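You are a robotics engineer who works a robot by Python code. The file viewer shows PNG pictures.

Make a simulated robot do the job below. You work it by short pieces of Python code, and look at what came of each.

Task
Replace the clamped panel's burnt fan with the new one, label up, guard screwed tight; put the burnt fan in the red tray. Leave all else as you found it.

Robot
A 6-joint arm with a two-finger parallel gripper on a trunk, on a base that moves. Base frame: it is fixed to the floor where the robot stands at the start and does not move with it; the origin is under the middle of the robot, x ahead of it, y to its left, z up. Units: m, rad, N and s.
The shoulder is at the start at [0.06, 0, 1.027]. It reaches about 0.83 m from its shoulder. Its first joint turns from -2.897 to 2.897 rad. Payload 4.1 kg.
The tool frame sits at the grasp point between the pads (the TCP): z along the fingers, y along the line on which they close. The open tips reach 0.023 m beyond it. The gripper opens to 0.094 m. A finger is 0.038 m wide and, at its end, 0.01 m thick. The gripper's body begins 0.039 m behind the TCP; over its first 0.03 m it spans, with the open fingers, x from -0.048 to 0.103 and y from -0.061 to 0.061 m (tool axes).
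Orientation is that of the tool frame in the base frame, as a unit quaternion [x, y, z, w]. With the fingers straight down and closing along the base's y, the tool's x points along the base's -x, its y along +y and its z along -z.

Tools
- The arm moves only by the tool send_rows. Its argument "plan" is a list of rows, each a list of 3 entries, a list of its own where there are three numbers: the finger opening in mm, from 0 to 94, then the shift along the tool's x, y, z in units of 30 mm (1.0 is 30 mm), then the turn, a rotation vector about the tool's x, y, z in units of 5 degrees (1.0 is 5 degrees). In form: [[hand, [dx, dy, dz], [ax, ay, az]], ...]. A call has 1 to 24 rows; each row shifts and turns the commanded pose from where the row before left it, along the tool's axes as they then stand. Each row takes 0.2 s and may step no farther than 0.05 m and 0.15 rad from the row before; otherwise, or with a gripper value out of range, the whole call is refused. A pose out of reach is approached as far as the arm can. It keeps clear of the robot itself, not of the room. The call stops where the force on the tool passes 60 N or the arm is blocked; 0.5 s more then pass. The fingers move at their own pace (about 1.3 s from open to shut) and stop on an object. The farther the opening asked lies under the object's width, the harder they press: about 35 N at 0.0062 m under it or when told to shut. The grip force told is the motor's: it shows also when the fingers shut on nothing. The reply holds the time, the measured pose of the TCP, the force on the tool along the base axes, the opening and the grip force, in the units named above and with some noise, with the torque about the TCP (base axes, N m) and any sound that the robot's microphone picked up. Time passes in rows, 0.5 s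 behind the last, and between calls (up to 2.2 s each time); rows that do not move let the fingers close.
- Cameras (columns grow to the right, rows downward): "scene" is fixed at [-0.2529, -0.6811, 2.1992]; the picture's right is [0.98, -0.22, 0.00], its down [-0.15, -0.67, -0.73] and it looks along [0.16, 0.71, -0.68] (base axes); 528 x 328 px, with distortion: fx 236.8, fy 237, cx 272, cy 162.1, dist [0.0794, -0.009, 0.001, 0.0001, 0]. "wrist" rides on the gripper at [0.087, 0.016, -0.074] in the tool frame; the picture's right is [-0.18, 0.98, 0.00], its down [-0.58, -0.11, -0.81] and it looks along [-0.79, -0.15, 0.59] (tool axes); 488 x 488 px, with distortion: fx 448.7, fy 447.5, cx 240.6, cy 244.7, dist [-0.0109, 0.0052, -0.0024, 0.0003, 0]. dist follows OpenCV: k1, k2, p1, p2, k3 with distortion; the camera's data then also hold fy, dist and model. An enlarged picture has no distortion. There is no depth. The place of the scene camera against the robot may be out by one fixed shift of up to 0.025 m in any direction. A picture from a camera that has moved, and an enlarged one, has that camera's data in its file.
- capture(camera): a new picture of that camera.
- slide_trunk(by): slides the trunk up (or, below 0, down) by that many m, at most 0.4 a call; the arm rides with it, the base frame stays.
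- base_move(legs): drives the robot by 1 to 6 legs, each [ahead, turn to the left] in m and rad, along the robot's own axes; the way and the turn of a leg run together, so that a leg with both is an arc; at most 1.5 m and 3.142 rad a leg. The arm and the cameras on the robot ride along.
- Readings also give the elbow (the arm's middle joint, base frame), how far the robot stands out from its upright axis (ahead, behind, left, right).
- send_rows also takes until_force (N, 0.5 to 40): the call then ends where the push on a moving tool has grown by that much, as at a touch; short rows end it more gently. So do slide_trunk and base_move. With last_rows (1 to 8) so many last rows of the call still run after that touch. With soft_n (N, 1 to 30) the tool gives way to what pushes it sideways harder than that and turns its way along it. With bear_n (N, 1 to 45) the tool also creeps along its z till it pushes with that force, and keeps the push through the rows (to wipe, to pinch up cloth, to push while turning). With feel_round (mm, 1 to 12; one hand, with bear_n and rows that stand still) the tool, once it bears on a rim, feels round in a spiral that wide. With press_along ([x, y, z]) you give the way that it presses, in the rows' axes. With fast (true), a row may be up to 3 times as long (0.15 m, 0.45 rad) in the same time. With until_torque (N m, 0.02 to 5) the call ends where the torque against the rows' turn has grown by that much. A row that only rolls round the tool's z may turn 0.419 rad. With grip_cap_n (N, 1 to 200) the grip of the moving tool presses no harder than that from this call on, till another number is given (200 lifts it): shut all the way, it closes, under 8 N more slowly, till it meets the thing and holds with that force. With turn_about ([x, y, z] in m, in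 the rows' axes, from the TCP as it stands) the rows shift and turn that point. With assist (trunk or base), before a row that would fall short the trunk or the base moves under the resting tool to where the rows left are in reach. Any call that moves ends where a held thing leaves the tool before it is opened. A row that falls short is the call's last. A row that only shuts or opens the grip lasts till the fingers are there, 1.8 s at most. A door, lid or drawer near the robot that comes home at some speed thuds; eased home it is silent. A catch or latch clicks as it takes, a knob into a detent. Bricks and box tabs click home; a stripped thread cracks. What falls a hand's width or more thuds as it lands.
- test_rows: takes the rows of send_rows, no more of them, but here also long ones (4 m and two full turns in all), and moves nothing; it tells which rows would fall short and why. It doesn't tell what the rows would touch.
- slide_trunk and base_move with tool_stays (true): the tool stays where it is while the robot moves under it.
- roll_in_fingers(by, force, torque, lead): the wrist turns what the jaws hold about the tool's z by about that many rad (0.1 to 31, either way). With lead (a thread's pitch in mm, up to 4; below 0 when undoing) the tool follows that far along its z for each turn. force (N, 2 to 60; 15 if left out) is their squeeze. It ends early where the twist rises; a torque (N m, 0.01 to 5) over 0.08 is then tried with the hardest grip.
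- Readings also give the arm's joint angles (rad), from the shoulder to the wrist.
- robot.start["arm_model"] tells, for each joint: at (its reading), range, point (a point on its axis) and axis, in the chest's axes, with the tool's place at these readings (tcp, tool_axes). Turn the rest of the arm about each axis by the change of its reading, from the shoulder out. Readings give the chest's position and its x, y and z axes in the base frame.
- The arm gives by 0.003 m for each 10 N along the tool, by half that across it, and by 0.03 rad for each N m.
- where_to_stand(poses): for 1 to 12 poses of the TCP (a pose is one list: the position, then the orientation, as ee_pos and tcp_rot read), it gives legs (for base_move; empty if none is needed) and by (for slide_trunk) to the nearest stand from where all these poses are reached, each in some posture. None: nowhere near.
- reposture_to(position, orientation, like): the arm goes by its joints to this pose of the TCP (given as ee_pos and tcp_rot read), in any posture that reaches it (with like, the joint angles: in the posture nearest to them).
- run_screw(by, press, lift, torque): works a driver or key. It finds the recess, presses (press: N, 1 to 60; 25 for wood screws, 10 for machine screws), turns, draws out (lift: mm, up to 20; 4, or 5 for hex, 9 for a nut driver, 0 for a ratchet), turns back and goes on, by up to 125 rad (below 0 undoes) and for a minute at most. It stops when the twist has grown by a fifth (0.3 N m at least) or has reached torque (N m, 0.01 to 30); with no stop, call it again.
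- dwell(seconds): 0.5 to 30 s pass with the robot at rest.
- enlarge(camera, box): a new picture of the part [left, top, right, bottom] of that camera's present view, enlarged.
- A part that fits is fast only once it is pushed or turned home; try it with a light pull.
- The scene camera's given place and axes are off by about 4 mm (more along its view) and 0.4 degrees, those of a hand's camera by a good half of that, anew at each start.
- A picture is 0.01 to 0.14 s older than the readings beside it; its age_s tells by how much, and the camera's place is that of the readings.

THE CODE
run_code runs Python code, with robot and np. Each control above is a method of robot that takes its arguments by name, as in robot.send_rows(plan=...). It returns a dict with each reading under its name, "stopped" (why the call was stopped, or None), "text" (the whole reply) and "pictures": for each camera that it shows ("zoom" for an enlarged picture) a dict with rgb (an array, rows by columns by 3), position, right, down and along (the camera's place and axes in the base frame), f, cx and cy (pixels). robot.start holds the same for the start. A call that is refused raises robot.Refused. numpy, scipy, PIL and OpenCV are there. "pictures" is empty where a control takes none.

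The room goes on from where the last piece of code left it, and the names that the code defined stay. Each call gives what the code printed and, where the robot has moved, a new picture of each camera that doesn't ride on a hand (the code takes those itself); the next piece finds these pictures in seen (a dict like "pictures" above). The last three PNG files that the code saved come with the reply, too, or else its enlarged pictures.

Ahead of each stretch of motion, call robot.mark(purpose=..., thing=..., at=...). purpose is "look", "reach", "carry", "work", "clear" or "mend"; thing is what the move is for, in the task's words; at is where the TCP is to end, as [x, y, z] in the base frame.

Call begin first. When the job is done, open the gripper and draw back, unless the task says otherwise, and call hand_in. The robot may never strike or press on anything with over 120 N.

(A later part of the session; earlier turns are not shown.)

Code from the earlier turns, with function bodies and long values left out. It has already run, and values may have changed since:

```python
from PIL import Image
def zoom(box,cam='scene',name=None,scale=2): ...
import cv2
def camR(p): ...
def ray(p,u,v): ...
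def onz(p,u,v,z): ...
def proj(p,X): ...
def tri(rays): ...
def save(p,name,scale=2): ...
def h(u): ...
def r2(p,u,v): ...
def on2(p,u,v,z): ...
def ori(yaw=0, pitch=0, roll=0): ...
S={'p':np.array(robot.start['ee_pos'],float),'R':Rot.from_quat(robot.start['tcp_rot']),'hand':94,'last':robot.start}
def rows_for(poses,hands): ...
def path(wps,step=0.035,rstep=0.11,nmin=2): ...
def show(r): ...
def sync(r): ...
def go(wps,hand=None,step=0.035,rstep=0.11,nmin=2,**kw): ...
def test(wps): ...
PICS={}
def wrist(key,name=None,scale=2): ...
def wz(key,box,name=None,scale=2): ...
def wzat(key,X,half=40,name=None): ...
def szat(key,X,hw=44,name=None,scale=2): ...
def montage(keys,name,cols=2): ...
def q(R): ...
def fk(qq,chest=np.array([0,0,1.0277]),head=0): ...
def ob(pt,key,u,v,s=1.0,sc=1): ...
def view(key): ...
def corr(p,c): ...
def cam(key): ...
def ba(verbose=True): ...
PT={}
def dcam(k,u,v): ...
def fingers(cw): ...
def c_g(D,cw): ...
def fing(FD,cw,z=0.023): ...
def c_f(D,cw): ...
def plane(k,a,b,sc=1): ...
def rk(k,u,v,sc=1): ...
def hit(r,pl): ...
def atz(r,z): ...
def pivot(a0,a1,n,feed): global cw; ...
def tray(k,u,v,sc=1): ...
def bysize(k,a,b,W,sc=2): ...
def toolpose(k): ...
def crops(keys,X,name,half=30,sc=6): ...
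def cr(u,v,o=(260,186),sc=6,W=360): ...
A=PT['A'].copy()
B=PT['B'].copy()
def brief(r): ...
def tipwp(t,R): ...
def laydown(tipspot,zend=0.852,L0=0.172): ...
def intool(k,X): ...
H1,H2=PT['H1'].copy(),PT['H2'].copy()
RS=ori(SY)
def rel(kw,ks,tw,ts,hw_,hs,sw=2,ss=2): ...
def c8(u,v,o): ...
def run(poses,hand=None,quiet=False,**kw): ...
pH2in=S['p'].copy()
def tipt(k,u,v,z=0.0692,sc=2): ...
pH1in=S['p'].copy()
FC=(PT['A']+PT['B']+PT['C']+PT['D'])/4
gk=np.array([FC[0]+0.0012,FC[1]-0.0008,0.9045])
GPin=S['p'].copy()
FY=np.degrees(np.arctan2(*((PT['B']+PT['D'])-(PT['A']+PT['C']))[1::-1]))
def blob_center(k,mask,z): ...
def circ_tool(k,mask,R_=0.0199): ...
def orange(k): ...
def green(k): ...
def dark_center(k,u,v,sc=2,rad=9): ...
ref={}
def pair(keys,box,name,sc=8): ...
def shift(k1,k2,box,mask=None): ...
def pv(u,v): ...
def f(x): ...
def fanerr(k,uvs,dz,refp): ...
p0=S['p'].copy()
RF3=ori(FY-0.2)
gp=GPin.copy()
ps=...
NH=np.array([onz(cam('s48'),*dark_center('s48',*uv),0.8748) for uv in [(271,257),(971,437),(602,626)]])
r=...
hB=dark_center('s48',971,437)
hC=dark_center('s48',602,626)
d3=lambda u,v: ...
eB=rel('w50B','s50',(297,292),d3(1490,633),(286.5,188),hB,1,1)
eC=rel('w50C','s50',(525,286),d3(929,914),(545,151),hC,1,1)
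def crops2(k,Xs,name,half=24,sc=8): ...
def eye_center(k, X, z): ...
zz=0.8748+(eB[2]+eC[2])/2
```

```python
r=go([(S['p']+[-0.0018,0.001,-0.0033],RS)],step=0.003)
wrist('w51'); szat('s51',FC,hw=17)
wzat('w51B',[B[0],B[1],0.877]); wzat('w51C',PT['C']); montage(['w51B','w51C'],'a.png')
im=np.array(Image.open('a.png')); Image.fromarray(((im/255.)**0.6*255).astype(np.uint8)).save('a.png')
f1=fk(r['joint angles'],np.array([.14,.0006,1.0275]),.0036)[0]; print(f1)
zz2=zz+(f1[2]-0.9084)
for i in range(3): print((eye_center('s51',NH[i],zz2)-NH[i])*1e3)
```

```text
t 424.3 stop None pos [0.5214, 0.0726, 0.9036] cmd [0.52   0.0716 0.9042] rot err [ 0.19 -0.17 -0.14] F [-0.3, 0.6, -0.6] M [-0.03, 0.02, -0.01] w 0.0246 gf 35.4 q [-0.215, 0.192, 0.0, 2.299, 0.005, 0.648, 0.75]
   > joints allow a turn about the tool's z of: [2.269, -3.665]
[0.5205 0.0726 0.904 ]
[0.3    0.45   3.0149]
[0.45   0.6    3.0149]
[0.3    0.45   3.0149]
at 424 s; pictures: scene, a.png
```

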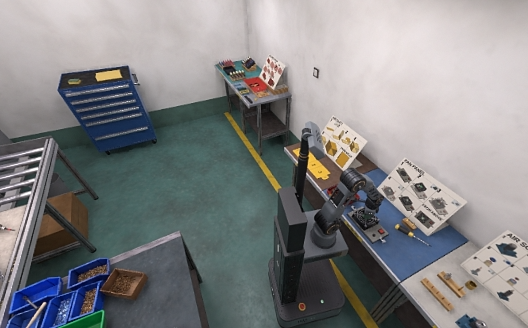

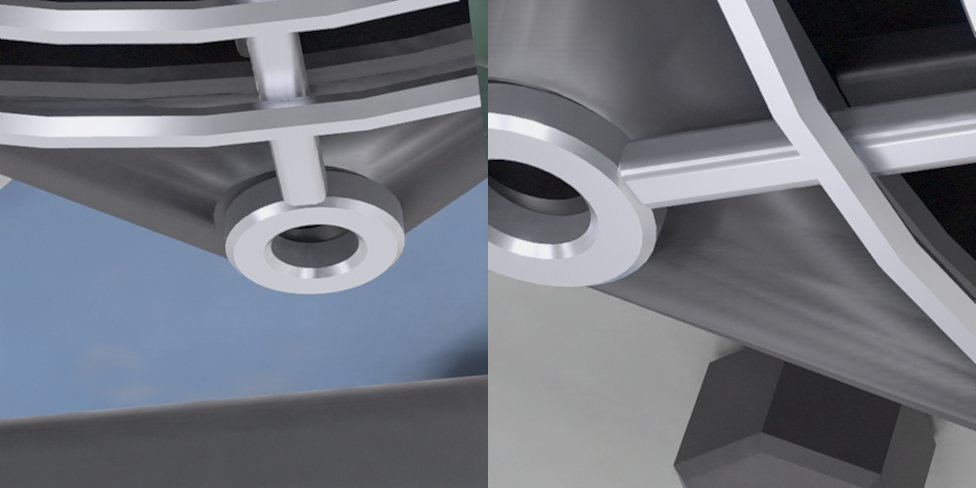

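```python
r=go([(S['p']+[-0.0003,-0.00045,-0.0002],RS),(S['p']+[-0.0003,-0.00045,-0.0008],RS)],step=0.003)
wrist('w52'); szat('s52',FC,hw=17)
wzat('w52B',[B[0],B[1],0.877]); wzat('w52C',PT['C']); montage(['w52B','w52C'],'a.png')
im=np.array(Image.open('a.png')); Image.fromarray(((im/255.)**0.6*255).astype(np.uint8)).save('a.png')
for i in range(3): print((eye_center('s52',NH[i],0.8778)-NH[i])*1e3)
```

```text
t 424.8 stop None pos [0.5193, 0.0728, 0.9035] cmd [0.5197 0.0711 0.9034] rot err [ 0.19 -0.17 -0.14] F [-0.4, -0.1, -0.4] M [-0.05, -0.01, 0.01] w 0.0246 gf 35.8 q [-0.216, 0.19, 0.0, 2.302, 0.005, 0.646, 0.752]
   > joints allow a turn about the tool's z of: [2.269, -3.665]
[-0.45  0.6   3.  ]
[-0.3   0.75  3.  ]
[-0.6  0.6  3. ]
at 425 s; pictures: scene, a.png
```

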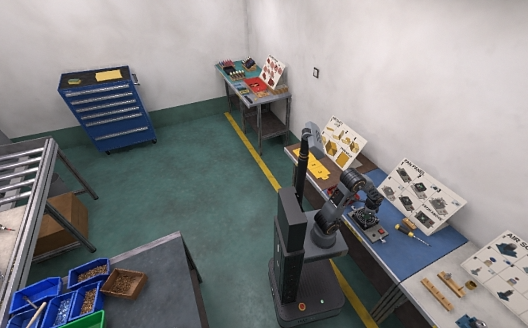

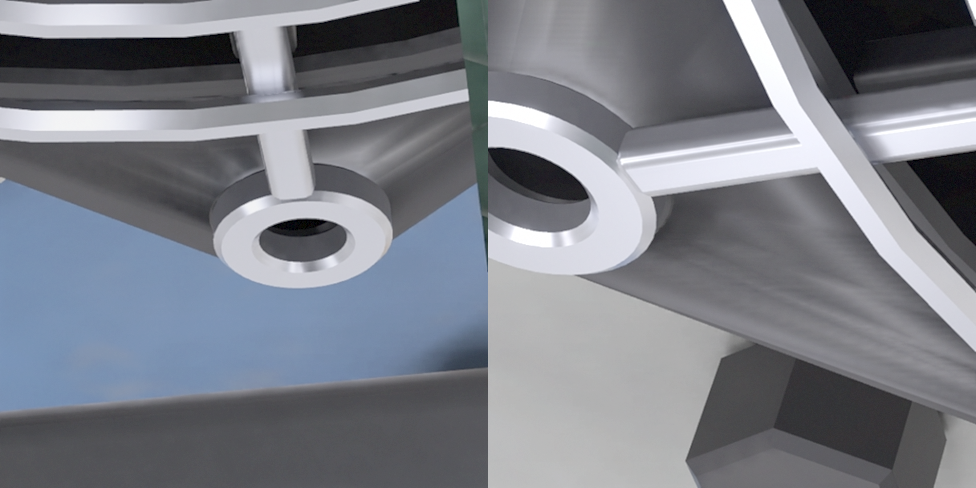

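```python
r=run([(S['p']+[0.0004,-0.0005,-0.0002],RS)])
wrist('w53'); szat('s53',FC,hw=17)
wzat('w53B',[B[0],B[1],0.877]); wzat('w53C',PT['C']); montage(['w53B','w53C'],'a.png')
im=np.array(Image.open('a.png')); Image.fromarray(((im/255.)**0.6*255).astype(np.uint8)).save('a.png')
for i in range(3): print((eye_center('s53',NH[i],0.8778)-NH[i])*1e3)
```

```text
t 425.4 stop None pos [0.5193, 0.0716, 0.9044] cmd [0.5201 0.0706 0.9032] rot err [ 0.19 -0.17 -0.14] F [-1.4, 0.6, 1.5] M [0.08, -0.08, 0.05] w 0.0246 gf 35.4 q [-0.213, 0.192, 0.0, 2.3, 0.007, 0.646, 0.747]
   > joints allow a turn about the tool's z of: [2.269, -3.665]
[-0.15  0.    3.  ]
[0.   0.15 3.  ]
[-0.15  0.    3.  ]
at 425 s; pictures: scene, a.png
```

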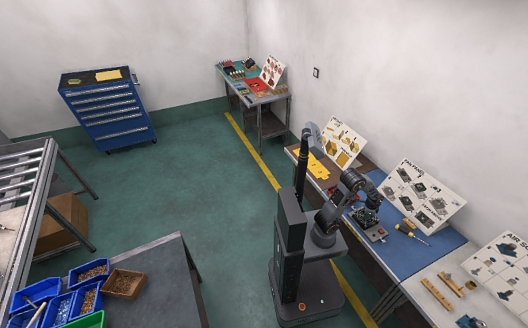

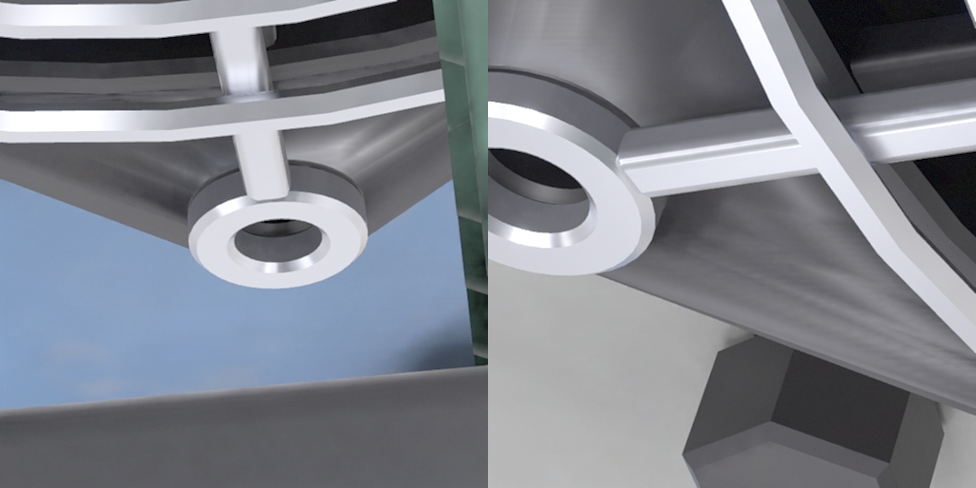

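```python
p0=S['p'].copy()
robot.mark(purpose='clear',thing='guard',at=(p0+[0,0,0.03]).tolist())
r=run([(p0,RS)],hand=38,quiet=True)
g1=pH1in+[0,0,0.0005]
robot.mark(purpose='reach',thing='near guard screw in the block',at=g1.tolist())
ps=path([(p0+[0.001,0,0.024],RS),([0.65,0.04,0.94],RS),(g1+[-0.012,0.004,0.03],RS),(g1+[0,0,0.012],RS),(g1,RS)],step=0.028)
r=run(ps,hand=[38]*3+[20]*(len(ps)-3))
wrist('w54'); wz('w54S',[188,90,308,210],'a.png'); szat('s54',FC,hw=17,name='b.png')
for i in range(3): print((eye_center('s54',NH[i],0.8778)-NH[i])*1e3)
```

```text
t 429.2 stop None pos [0.7762, 0.0057, 0.8939] cmd [0.7759 0.0044 0.8927] rot err [ 0.27 -0.31 -0.14] F [0.5, 0.1, 0.2] M [-0.03, 0.02, 0.01] w 0.0204 gf 0.1 q [-0.005, 0.873, 0.0, 1.199, 0.005, 1.066, 0.543]
   > joints allow a turn about the tool's z of: [2.443, -3.491]
[ 0.6 -0.3  3. ]
[0. 0. 3.]
[0.15 0.   3.  ]
at 429 s; pictures: scene, a.png, b.png
```

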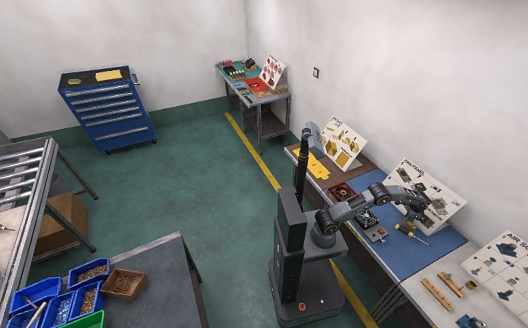

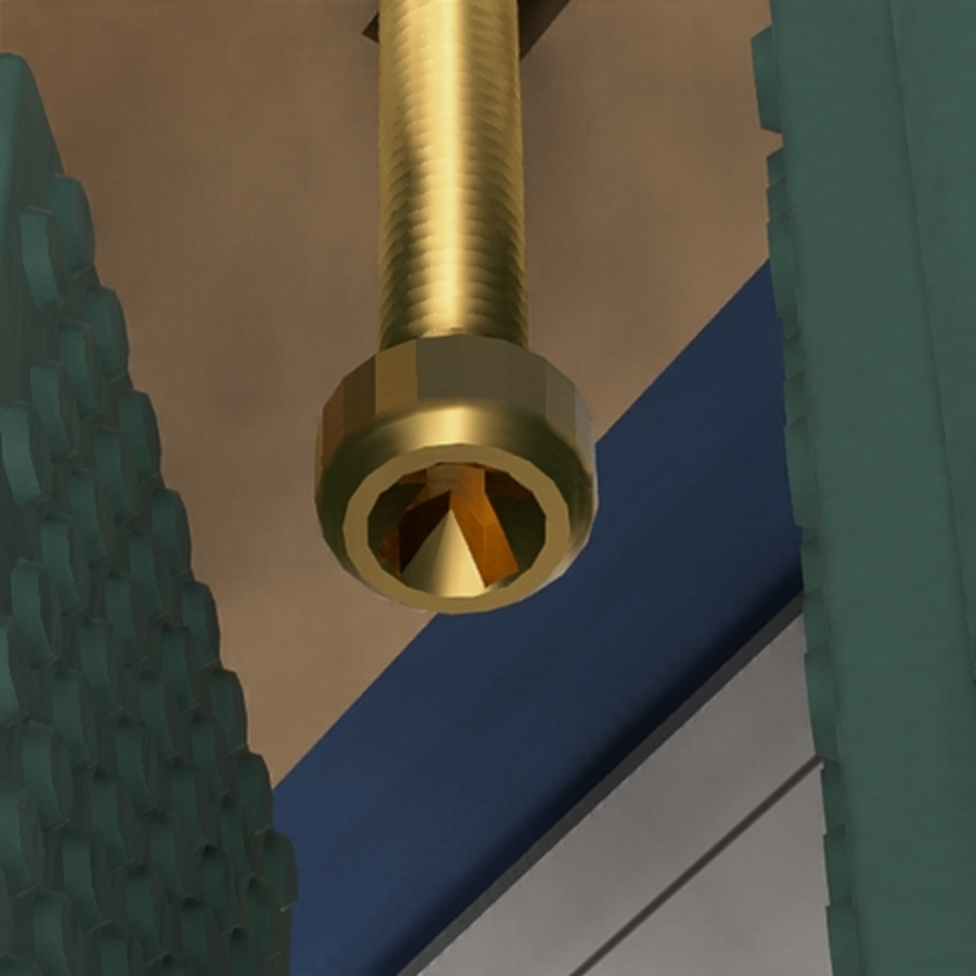

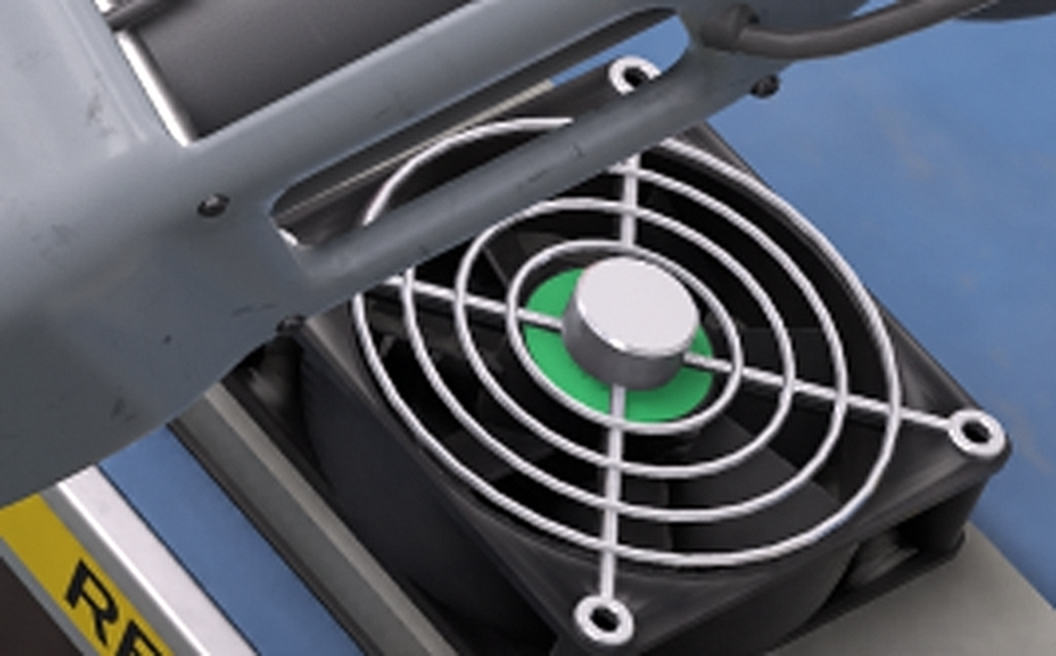

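```python
r=run([(g1,RS)]*2,hand=0,grip_cap_n=20)
qa=np.array([NH[0][0],NH[0][1],0.8778+0.0705+0.004])+[0.002,-0.0013,0]
robot.mark(purpose='carry',thing='near guard screw into its hole',at=[qa[0],qa[1],0.904])
if 0.007<r['grip_width']<0.0095:
    r=go([(g1+[0,0,0.028],RS)],step=0.008)
    wrist('w55'); wz('w55S',[206,5,286,85]); szat('s55',H2+[0,0,0.02],hw=8)
    r=go([(g1+[-0.02,0.007,0.06],RS),([0.62,0.062,0.982],RS),(qa+[0.02,-0.004,0.024],RS),(qa+[0,0,0.008],RS),(qa,RS)],step=0.03)
    wrist('w56'); wz('w56S',[206,5,286,85],'a.png'); szat('s56',A+[0,0,0.03],hw=8); crops(['s32','s56'],[A[0],A[1],0.8778],'b.png',half=30,sc=8)
    montage(['w55S','s55'],'c.png')
```

```text
t 430.6 stop None pos [0.7761, 0.0059, 0.894] cmd [0.7759 0.0044 0.8927] rot err [ 0.27 -0.31 -0.14] F [-0.2, -0.7, 0.7] M [0.01, 0.04, -0.01] w 0.0079 gf 24.8 q [-0.007, 0.871, 0.0, 1.199, 0.005, 1.066, 0.543]
   > mean force: [0.0, 0.22, 0.11]
   > joints allow a turn about the tool's z of: [2.443, -3.491]
t 432.0 stop None pos [0.7754, 0.0058, 0.9212] cmd [0.7759 0.0044 0.9207] rot err [ 0.27 -0.31 -0.14] F [0.2, -0.7, -0.2] M [-0.05, 0.0, -0.01] w 0.0079 gf 25.1 q [-0.005, 0.827, 0.0, 1.19, 0.005, 1.117, 0.541]
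   > joints allow a turn about the tool's z of: [2.443, -3.491]
t 435.3 stop None pos [0.4579, 0.1108, 0.9522] cmd [0.459  0.1091 0.9523] rot err [ 0.24 -0.42 -0.14] F [0.6, -0.7, 0.1] M [-0.01, -0.02, 0.02] w 0.0079 gf 25.0 q [-0.4, -0.07, 0.0, 2.421, 0.002, 0.782, 0.937]
   > joints allow a turn about the tool's z of: [2.094, -3.84]
s32 origin 251 185
s56 origin 251 185
at 435 s; pictures: scene, a.png, b.png, c.png
```

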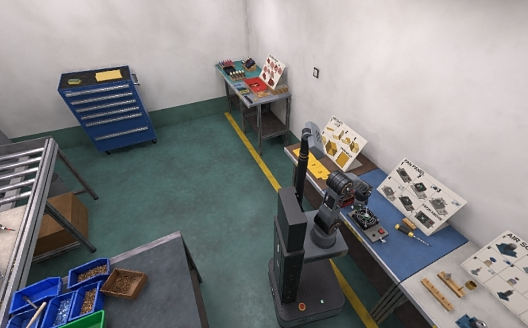

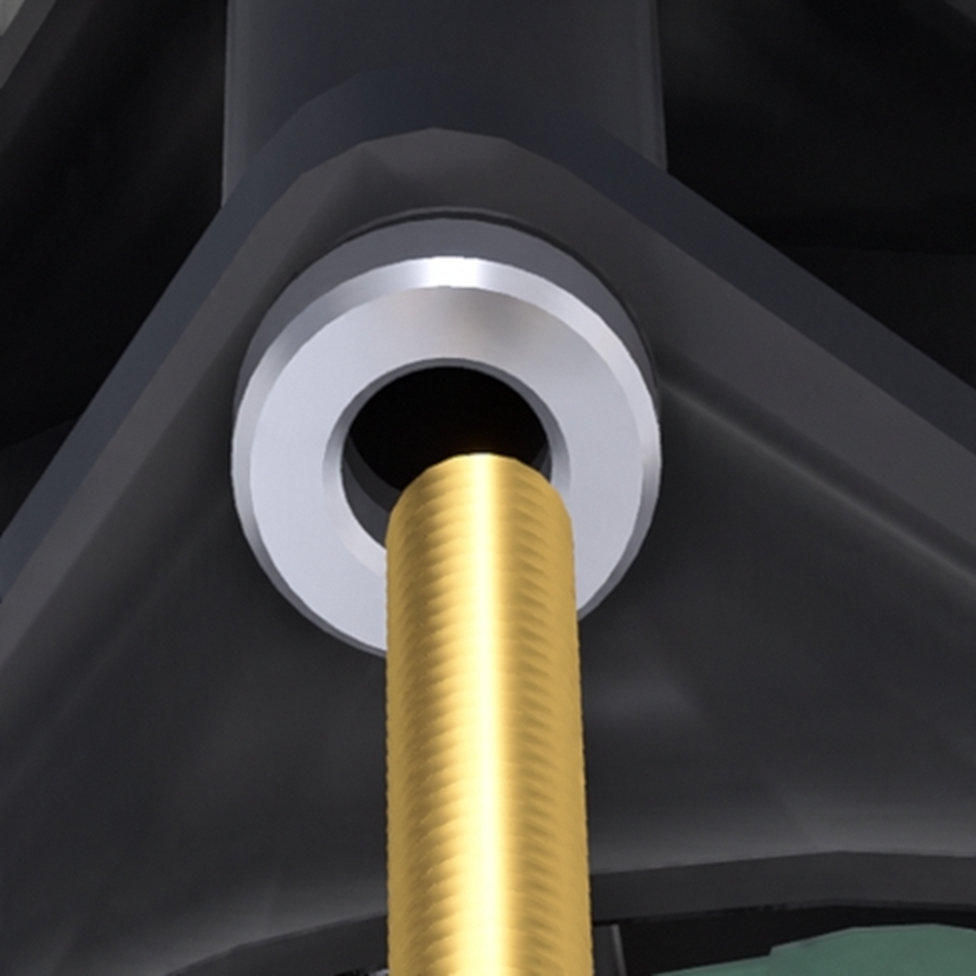

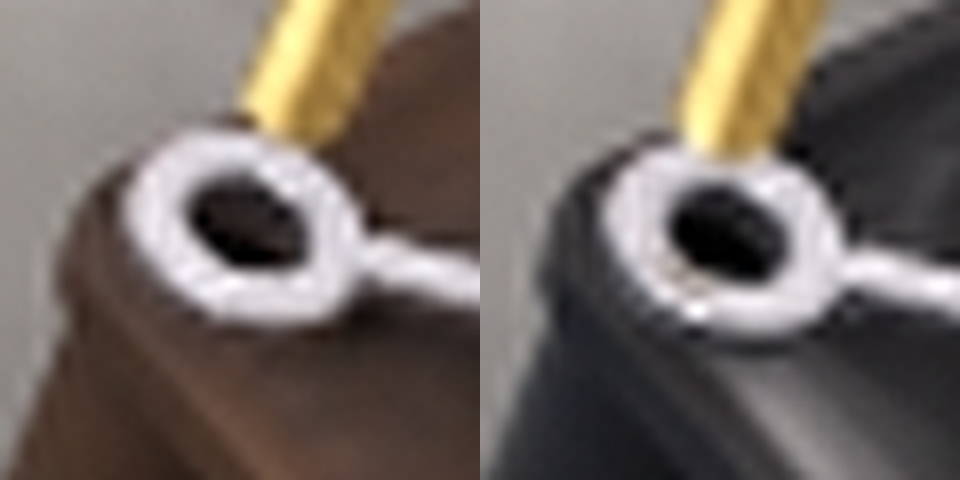

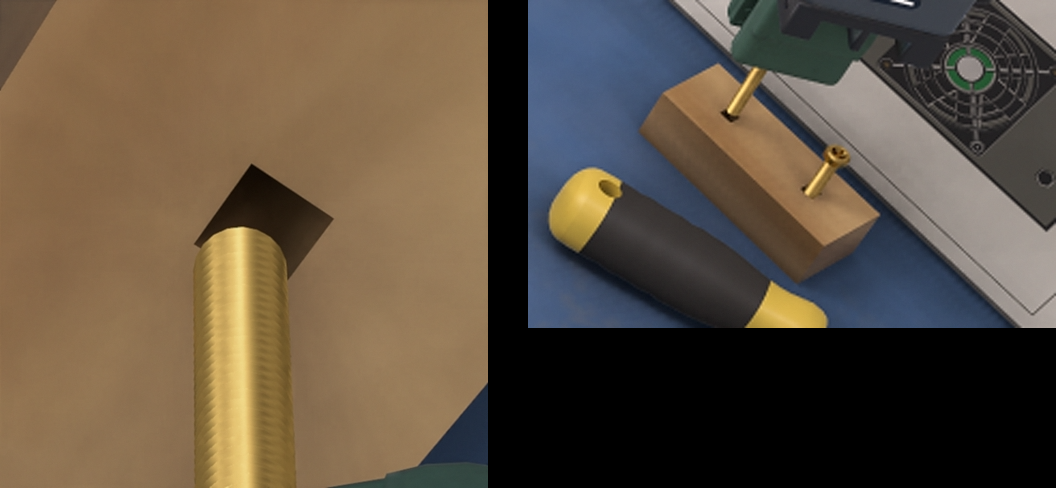

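```python
e=rel('w56S','s56',(480,528),c8(730,124,(251,185)),(446,466),c8(727,229,(251,185)),2,1)
r=go([(S['p']-[e[0],e[1],e[2]-0.002],RS)],step=0.003)
wrist('w57'); wz('w57S',[206,5,286,85],'a.png'); szat('s57',A+[0,0,0.03],hw=8); crops(['s56','s57'],[A[0],A[1],0.8778],'b.png',half=30,sc=8)
```

```text
tip [0.4574 0.1132 0.8831] hole [0.4582 0.1113 0.8765] res [0.05 0.22] tip-hole mm [-0.7342  1.9092  6.6113]
t 436.1 stop None pos [0.4602, 0.1083, 0.9466] cmd [0.4597 0.1072 0.9477] rot err [ 0.27 -0.31 -0.14] F [-0.7, -0.5, -0.1] M [0.0, 0.03, -0.04] w 0.0079 gf 24.3 q [-0.387, -0.052, 0.0, 2.424, 0.003, 0.764, 0.925]
   > joints allow a turn about the tool's z of: [2.094, -3.84]
s56 origin 251 185
s57 origin 251 185
at 436 s; pictures: scene, a.png, b.png
```

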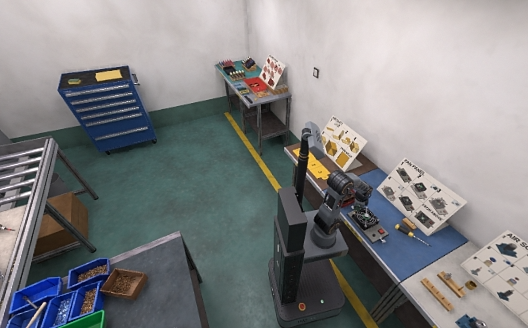

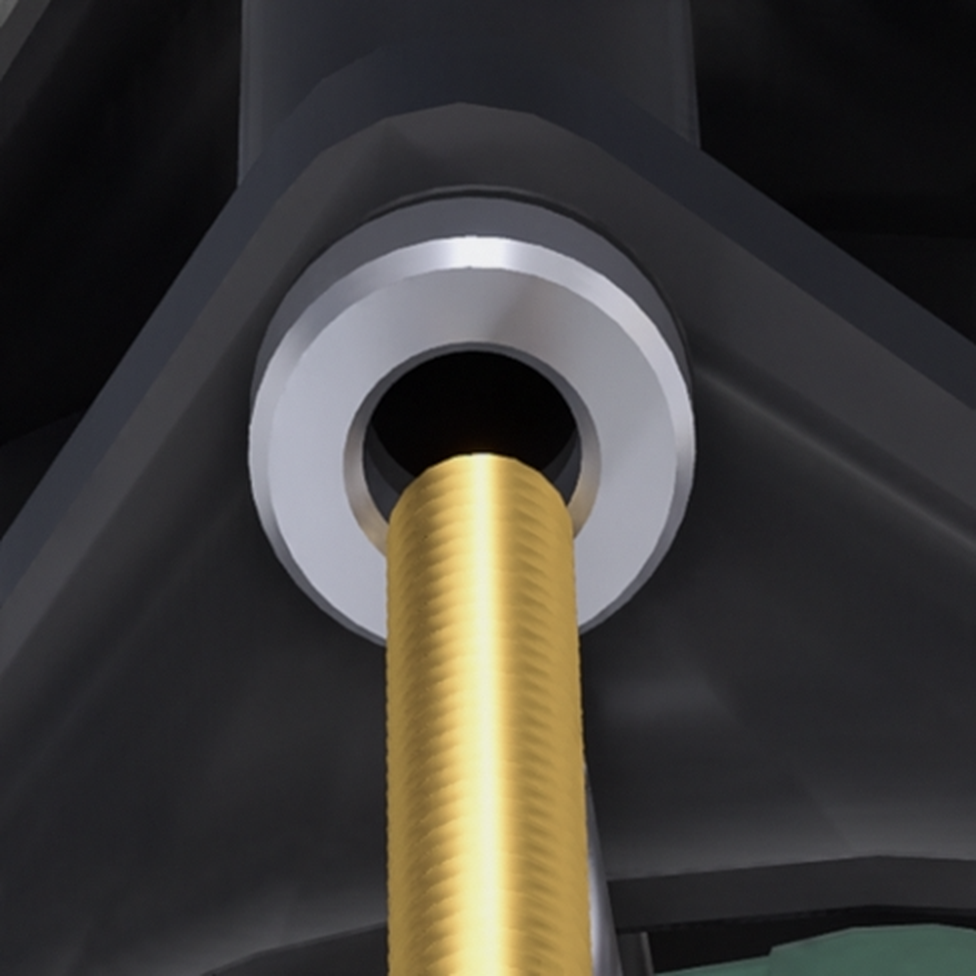

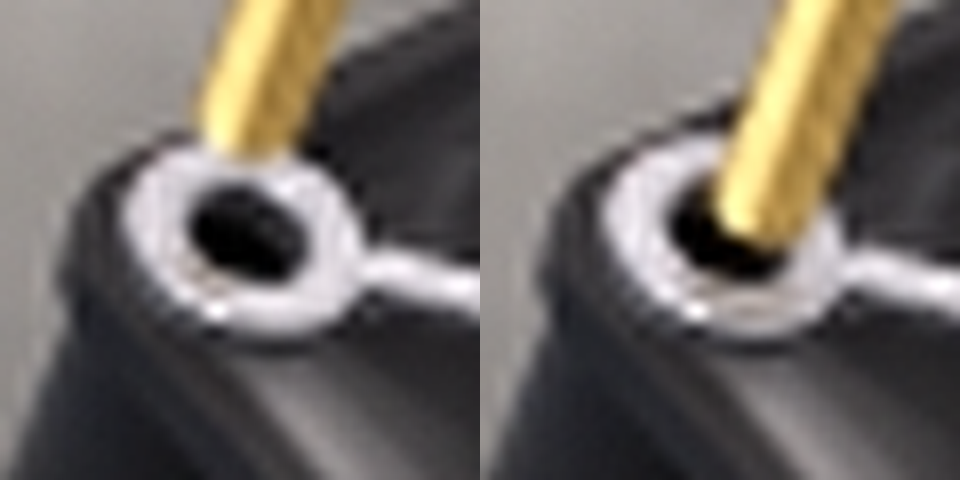

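```python
e=rel('w57S','s57',(480,528),c8(764,208,(251,185)),(472,456),c8(727,229,(251,185)),2,1)
r=go([(S['p']-[e[0]*.75,e[1]*.75,e[2]-0.001],RS)],step=0.003)
wrist('w58'); wz('w58S',[206,5,286,85],'a.png'); szat('s58',A+[0,0,0.03],hw=8); crops(['s57','s58'],[A[0],A[1],0.8778],'b.png',half=30,sc=8)
```

```text
tip [0.4583 0.11   0.8799] hole [0.4573 0.1105 0.8778] res [0.14 0.1 ] tip-hole mm [ 1.0411 -0.4838  2.0442]
t 436.7 stop None pos [0.4582, 0.1083, 0.9474] cmd [0.459  0.1075 0.9466] rot err [ 0.27 -0.31 -0.14] F [-0.6, 0.1, 1.0] M [0.03, 0.01, 0.01] w 0.0079 gf 24.3 q [-0.391, -0.052, 0.0, 2.429, 0.003, 0.759, 0.927]
   > joints allow a turn about the tool's z of: [2.094, -3.84]
s57 origin 251 185
s58 origin 251 185
at 437 s; pictures: scene, a.png, b.png
```

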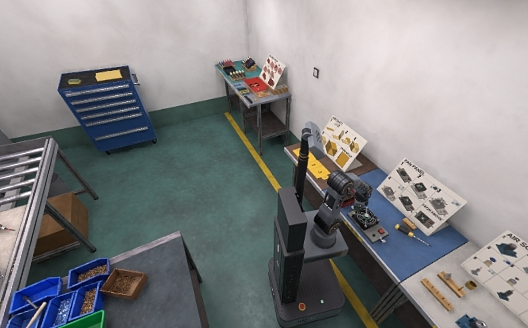

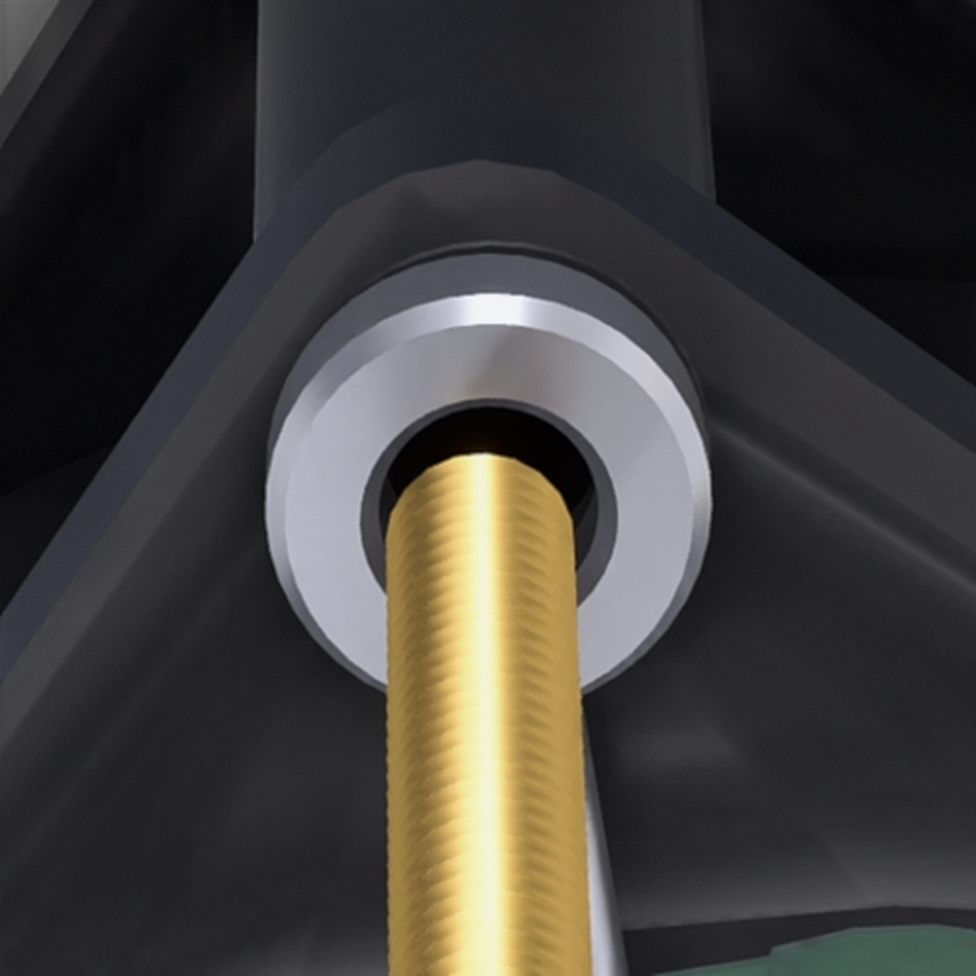

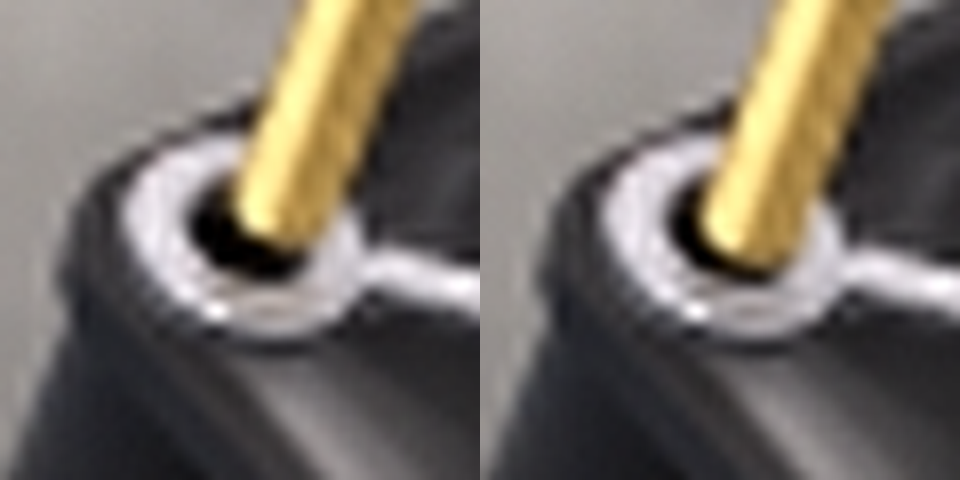

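```python
e=rel('w58S','s58',(480,528),c8(752,228,(251,185)),(489,515),c8(727,229,(251,185)),2,1)
p0=S['p']-[e[0]*.6,e[1]*.6,0]
ps=[(p0,RS)]+[(p0-[0,0,z],RS) for z in np.r_[0.001,0.002,0.0035,np.arange(0.006,0.0391,0.003),0.0405,0.042,0.0432]]
r=run(ps,until_force=3)
wrist('w59'); wz('w59S',[188,70,308,190],'a.png'); szat('s59',FC,hw=17,name='b.png')
```

```text
tip [0.458  0.11   0.8783] hole [0.4574 0.1104 0.878 ] res [0.19 0.32] tip-hole mm [ 0.5586 -0.4581  0.2605]
t 440.7 stop None pos [0.4582, 0.109, 0.9043] cmd [0.4586 0.1078 0.9034] rot err [ 0.27 -0.31 -0.14] F [-0.4, -0.6, 0.2] M [-0.03, -0.01, -0.02] w 0.008 gf 25.1 q [-0.393, 0.063, 0.0, 2.466, 0.003, 0.606, 0.93]
   > joints allow a turn about the tool's z of: [2.094, -3.84]
at 441 s; pictures: scene, a.png, b.png
```

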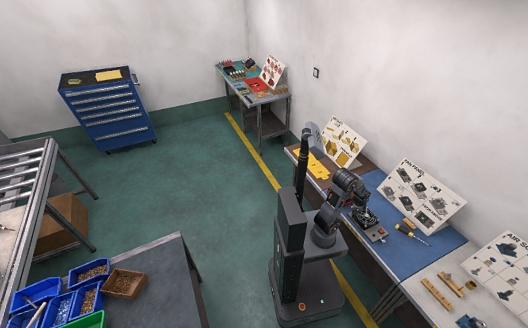

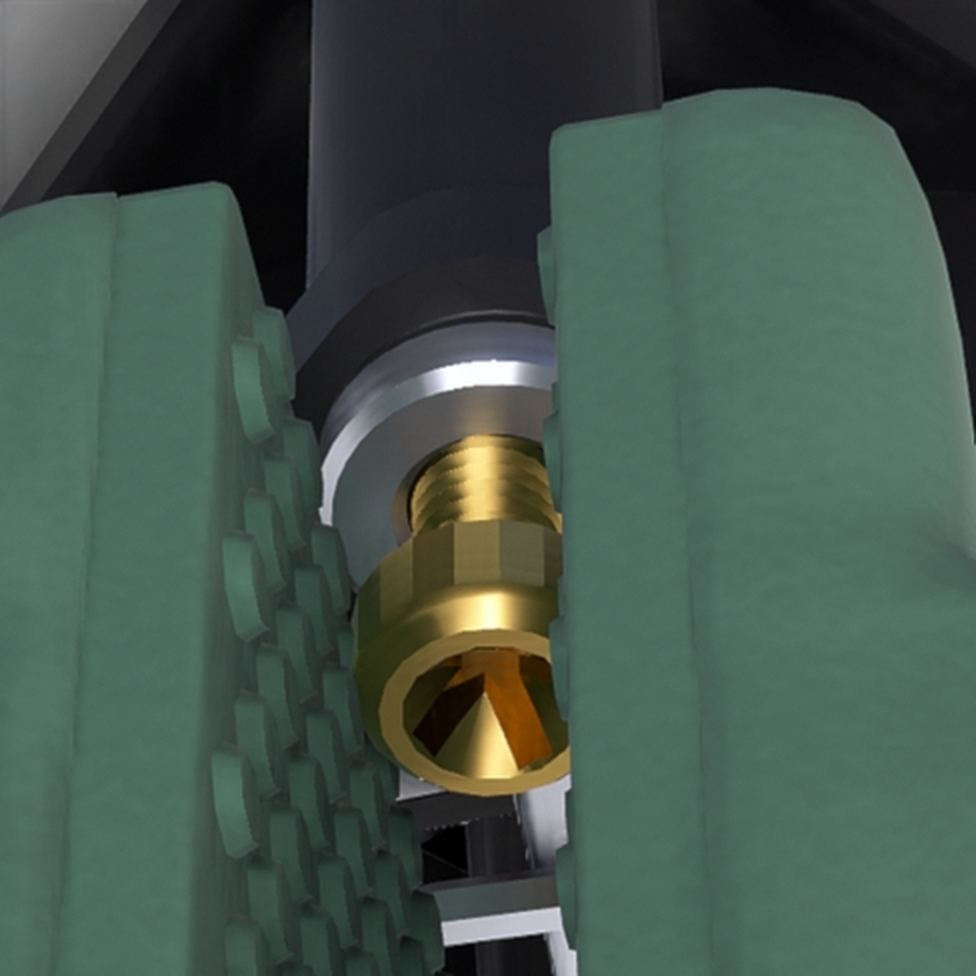

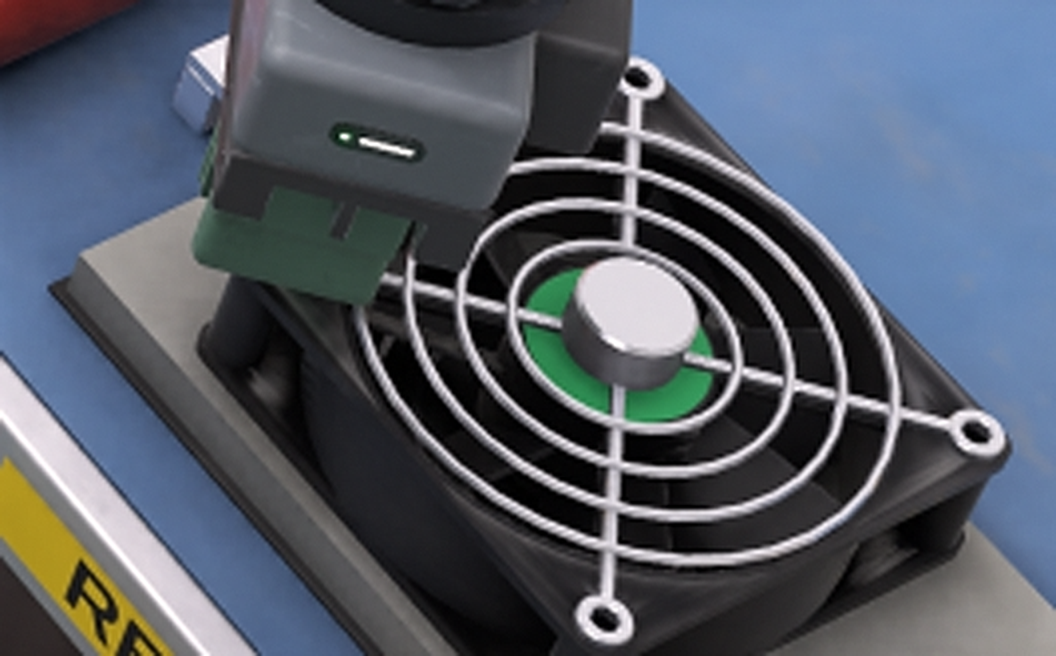

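```python
p0=S['p'].copy()
robot.mark(purpose='clear',thing='near guard screw',at=(p0+[0,0,0.03]).tolist())
r=run([(p0,RS)],hand=20,quiet=True)
wrist('w60'); wz('w60S',[188,70,308,190])
g2=pH2in+[-0.0003,0,0.0003]
robot.mark(purpose='reach',thing='far guard screw in the block',at=g2.tolist())
r=go([(p0+[0.002,-0.001,0.026],RS),([0.62,0.04,0.942],RS),(g2+[-0.012,0.004,0.032],RS),(g2+[0,0,0.012],RS),(g2,RS)],step=0.03)
wrist('w61'); wz('w61S',[188,90,308,210]); montage(['w30A','w60S','w54S','w61S'],'a.png')
```

```text
t 445.0 stop None pos [0.7858, -0.0316, 0.8945] cmd [ 0.7861 -0.0344  0.8933] rot err [ 0.27 -0.31 -0.14] F [-0.6, 0.5, 0.3] M [-0.01, -0.03, 0.0] w 0.0196 gf 0.1 q [0.061, 0.909, 0.0, 1.124, 0.005, 1.103, 0.476]
   > joints allow a turn about the tool's z of: [2.443, -3.491]
at 445 s; pictures: scene, a.png
```

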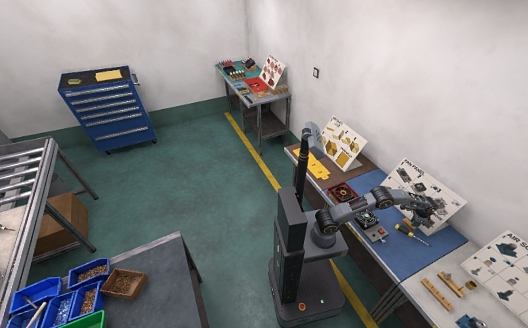

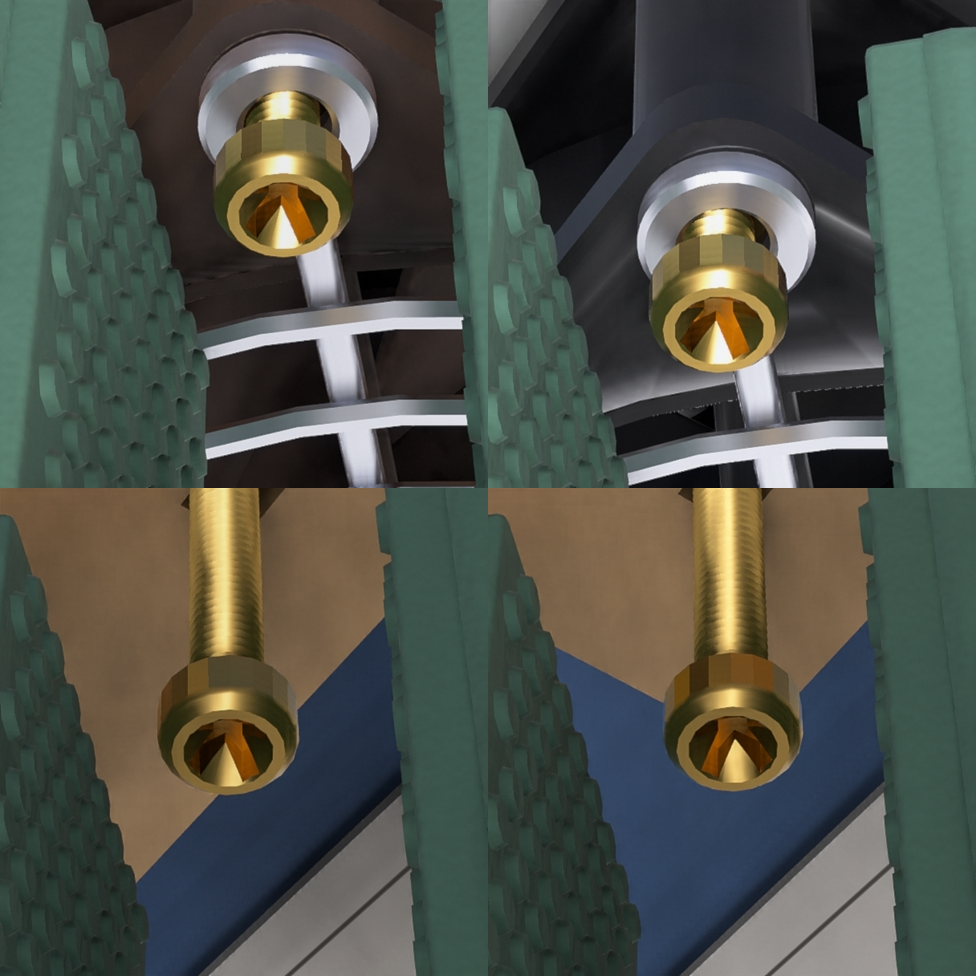

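```python
g2=g2+RS.apply([0,0.0007,0])
r=run([(g2,RS)]*3,hand=[20,0,0],grip_cap_n=20)
qb=np.array([NH[1][0],NH[1][1],0.9505])+[0.002,-0.0028,0]
robot.mark(purpose='carry',thing='far guard screw into its hole',at=[qb[0],qb[1],0.904])
if 0.007<r['grip_width']<0.0095:
    r=go([(g2+[0,0,0.028],RS)],step=0.008)
    r=go([(g2+[-0.02,0.007,0.058],RS),([0.68,0.0,0.972],RS),(qb+[0.014,-0.004,0.018],RS),(qb+[0,0,0.007],RS),(qb,RS)],step=0.026)
    wrist('w62'); wz('w62S',[206,5,286,85],'a.png'); szat('s62',B+[0,0,0.03],hw=8); crops(['s24','s62'],[B[0],B[1],0.8778],'b.png',half=30,sc=8)
```

```text
t 446.6 stop None pos [0.7866, -0.0326, 0.8936] cmd [ 0.7865 -0.0338  0.8933] rot err [ 0.27 -0.31 -0.14] F [0.8, 0.1, 0.4] M [0.0, -0.01, 0.03] w 0.0082 gf 26.5 q [0.061, 0.913, 0.0, 1.119, 0.003, 1.105, 0.476]
   > mean force: [0.11, 0.27, 0.03]
   > joints allow a turn about the tool's z of: [2.443, -3.491]
t 447.9 stop None pos [0.7875, -0.0326, 0.9225] cmd [ 0.7865 -0.0338  0.9213] rot err [ 0.27 -0.31 -0.14] F [0.9, 0.6, 0.0] M [0.01, 0.01, -0.02] w 0.0082 gf 26.1 q [0.061, 0.88, 0.0, 1.096, 0.003, 1.162, 0.476]
   > joints allow a turn about the tool's z of: [2.443, -3.491]
t 450.6 stop None pos [0.5859, 0.0307, 0.9521] cmd [0.5865 0.0307 0.9505] rot err [ 0.27 -0.31 -0.14] F [-0.3, -0.2, -0.2] M [0.01, 0.0, 0.0] w 0.0082 gf 26.2 q [-0.075, 0.237, 0.0, 2.049, 0.003, 0.85, 0.611]
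   > joints allow a turn about the tool's z of: [2.269, -3.491]
s24 origin 257 176
s62 origin 257 176
at 451 s; pictures: scene, a.png, b.png
```

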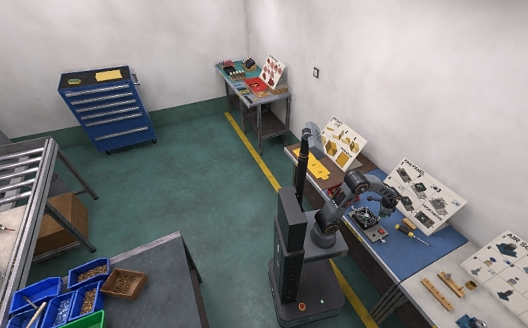

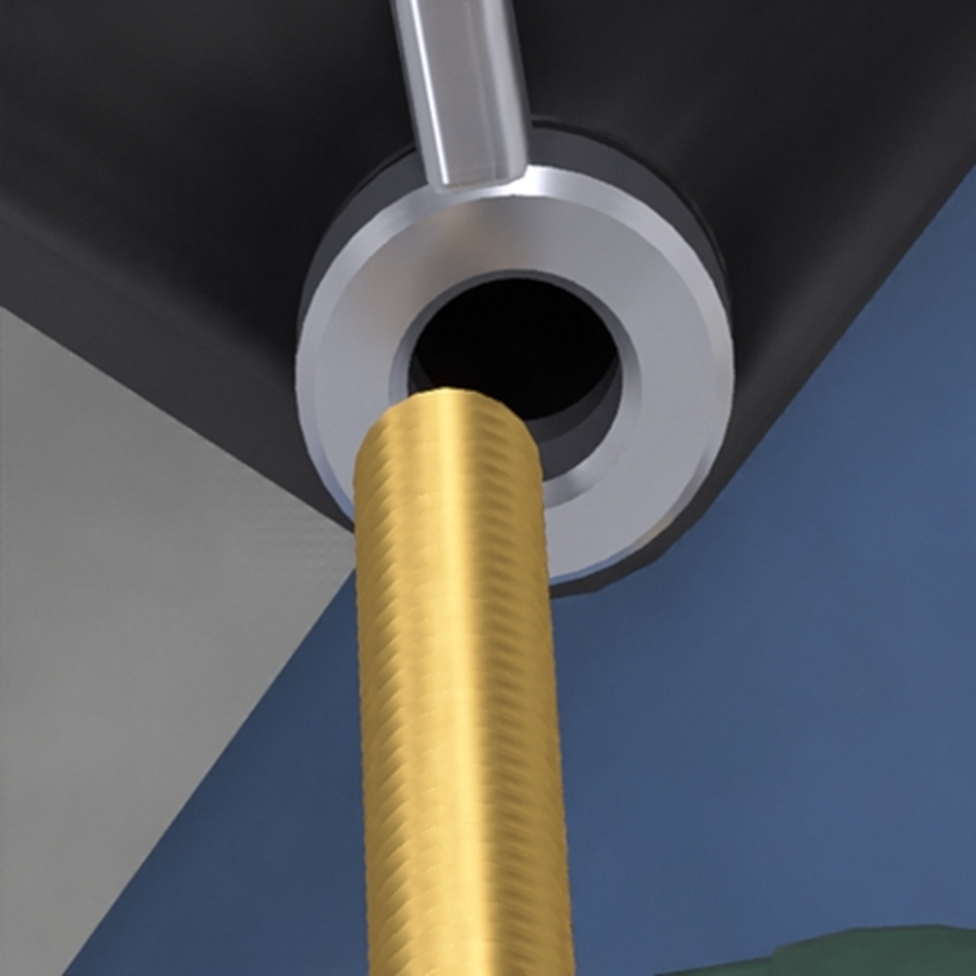

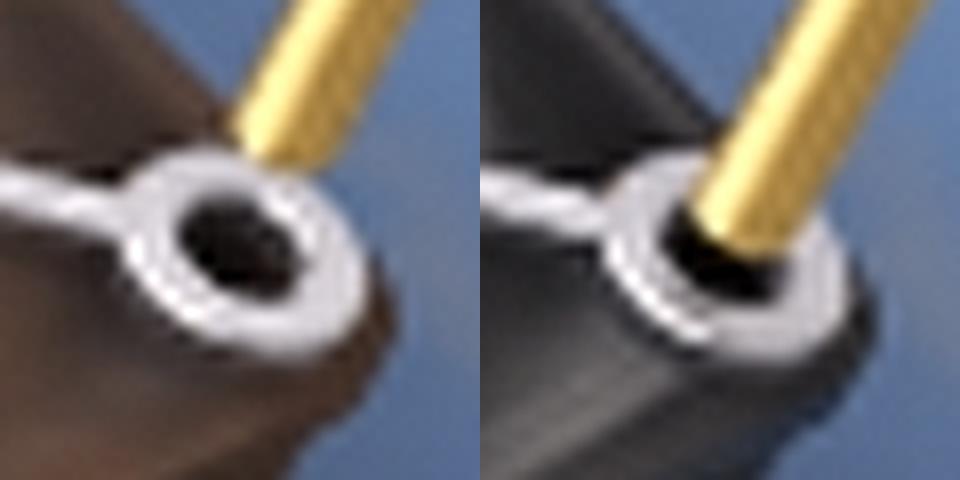

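```python
e=rel('w62S','s62',(447,463),c8(744,213,(257,176)),(514,384),c8(724,247,(257,176)),2,1)
r=go([(S['p']-[e[0]*.8,e[1]*.8,e[2]-0.0017],RS)],step=0.003)
wrist('w63'); wz('w63S',[206,5,286,85],'a.png'); szat('s63',B+[0,0,0.03],hw=8); crops(['s62','s63'],[B[0],B[1],0.8778],'b.png',half=30,sc=8)
```

```text
tip [0.5844 0.0333 0.8816] hole [0.5858 0.0345 0.8766] res [0.18 0.39] tip-hole mm [-1.4616 -1.1428  5.0272]
t 451.4 stop None pos [0.5878, 0.033, 0.9479] cmd [0.5877 0.0316 0.9472] rot err [ 0.27 -0.31 -0.14] F [1.2, -0.1, -0.3] M [-0.01, 0.02, 0.0] w 0.0082 gf 26.7 q [-0.077, 0.25, 0.0, 2.047, 0.003, 0.841, 0.613]
   > joints allow a turn about the tool's z of: [2.269, -3.491]
s62 origin 257 176
s63 origin 257 176
at 451 s; pictures: scene, a.png, b.png
```

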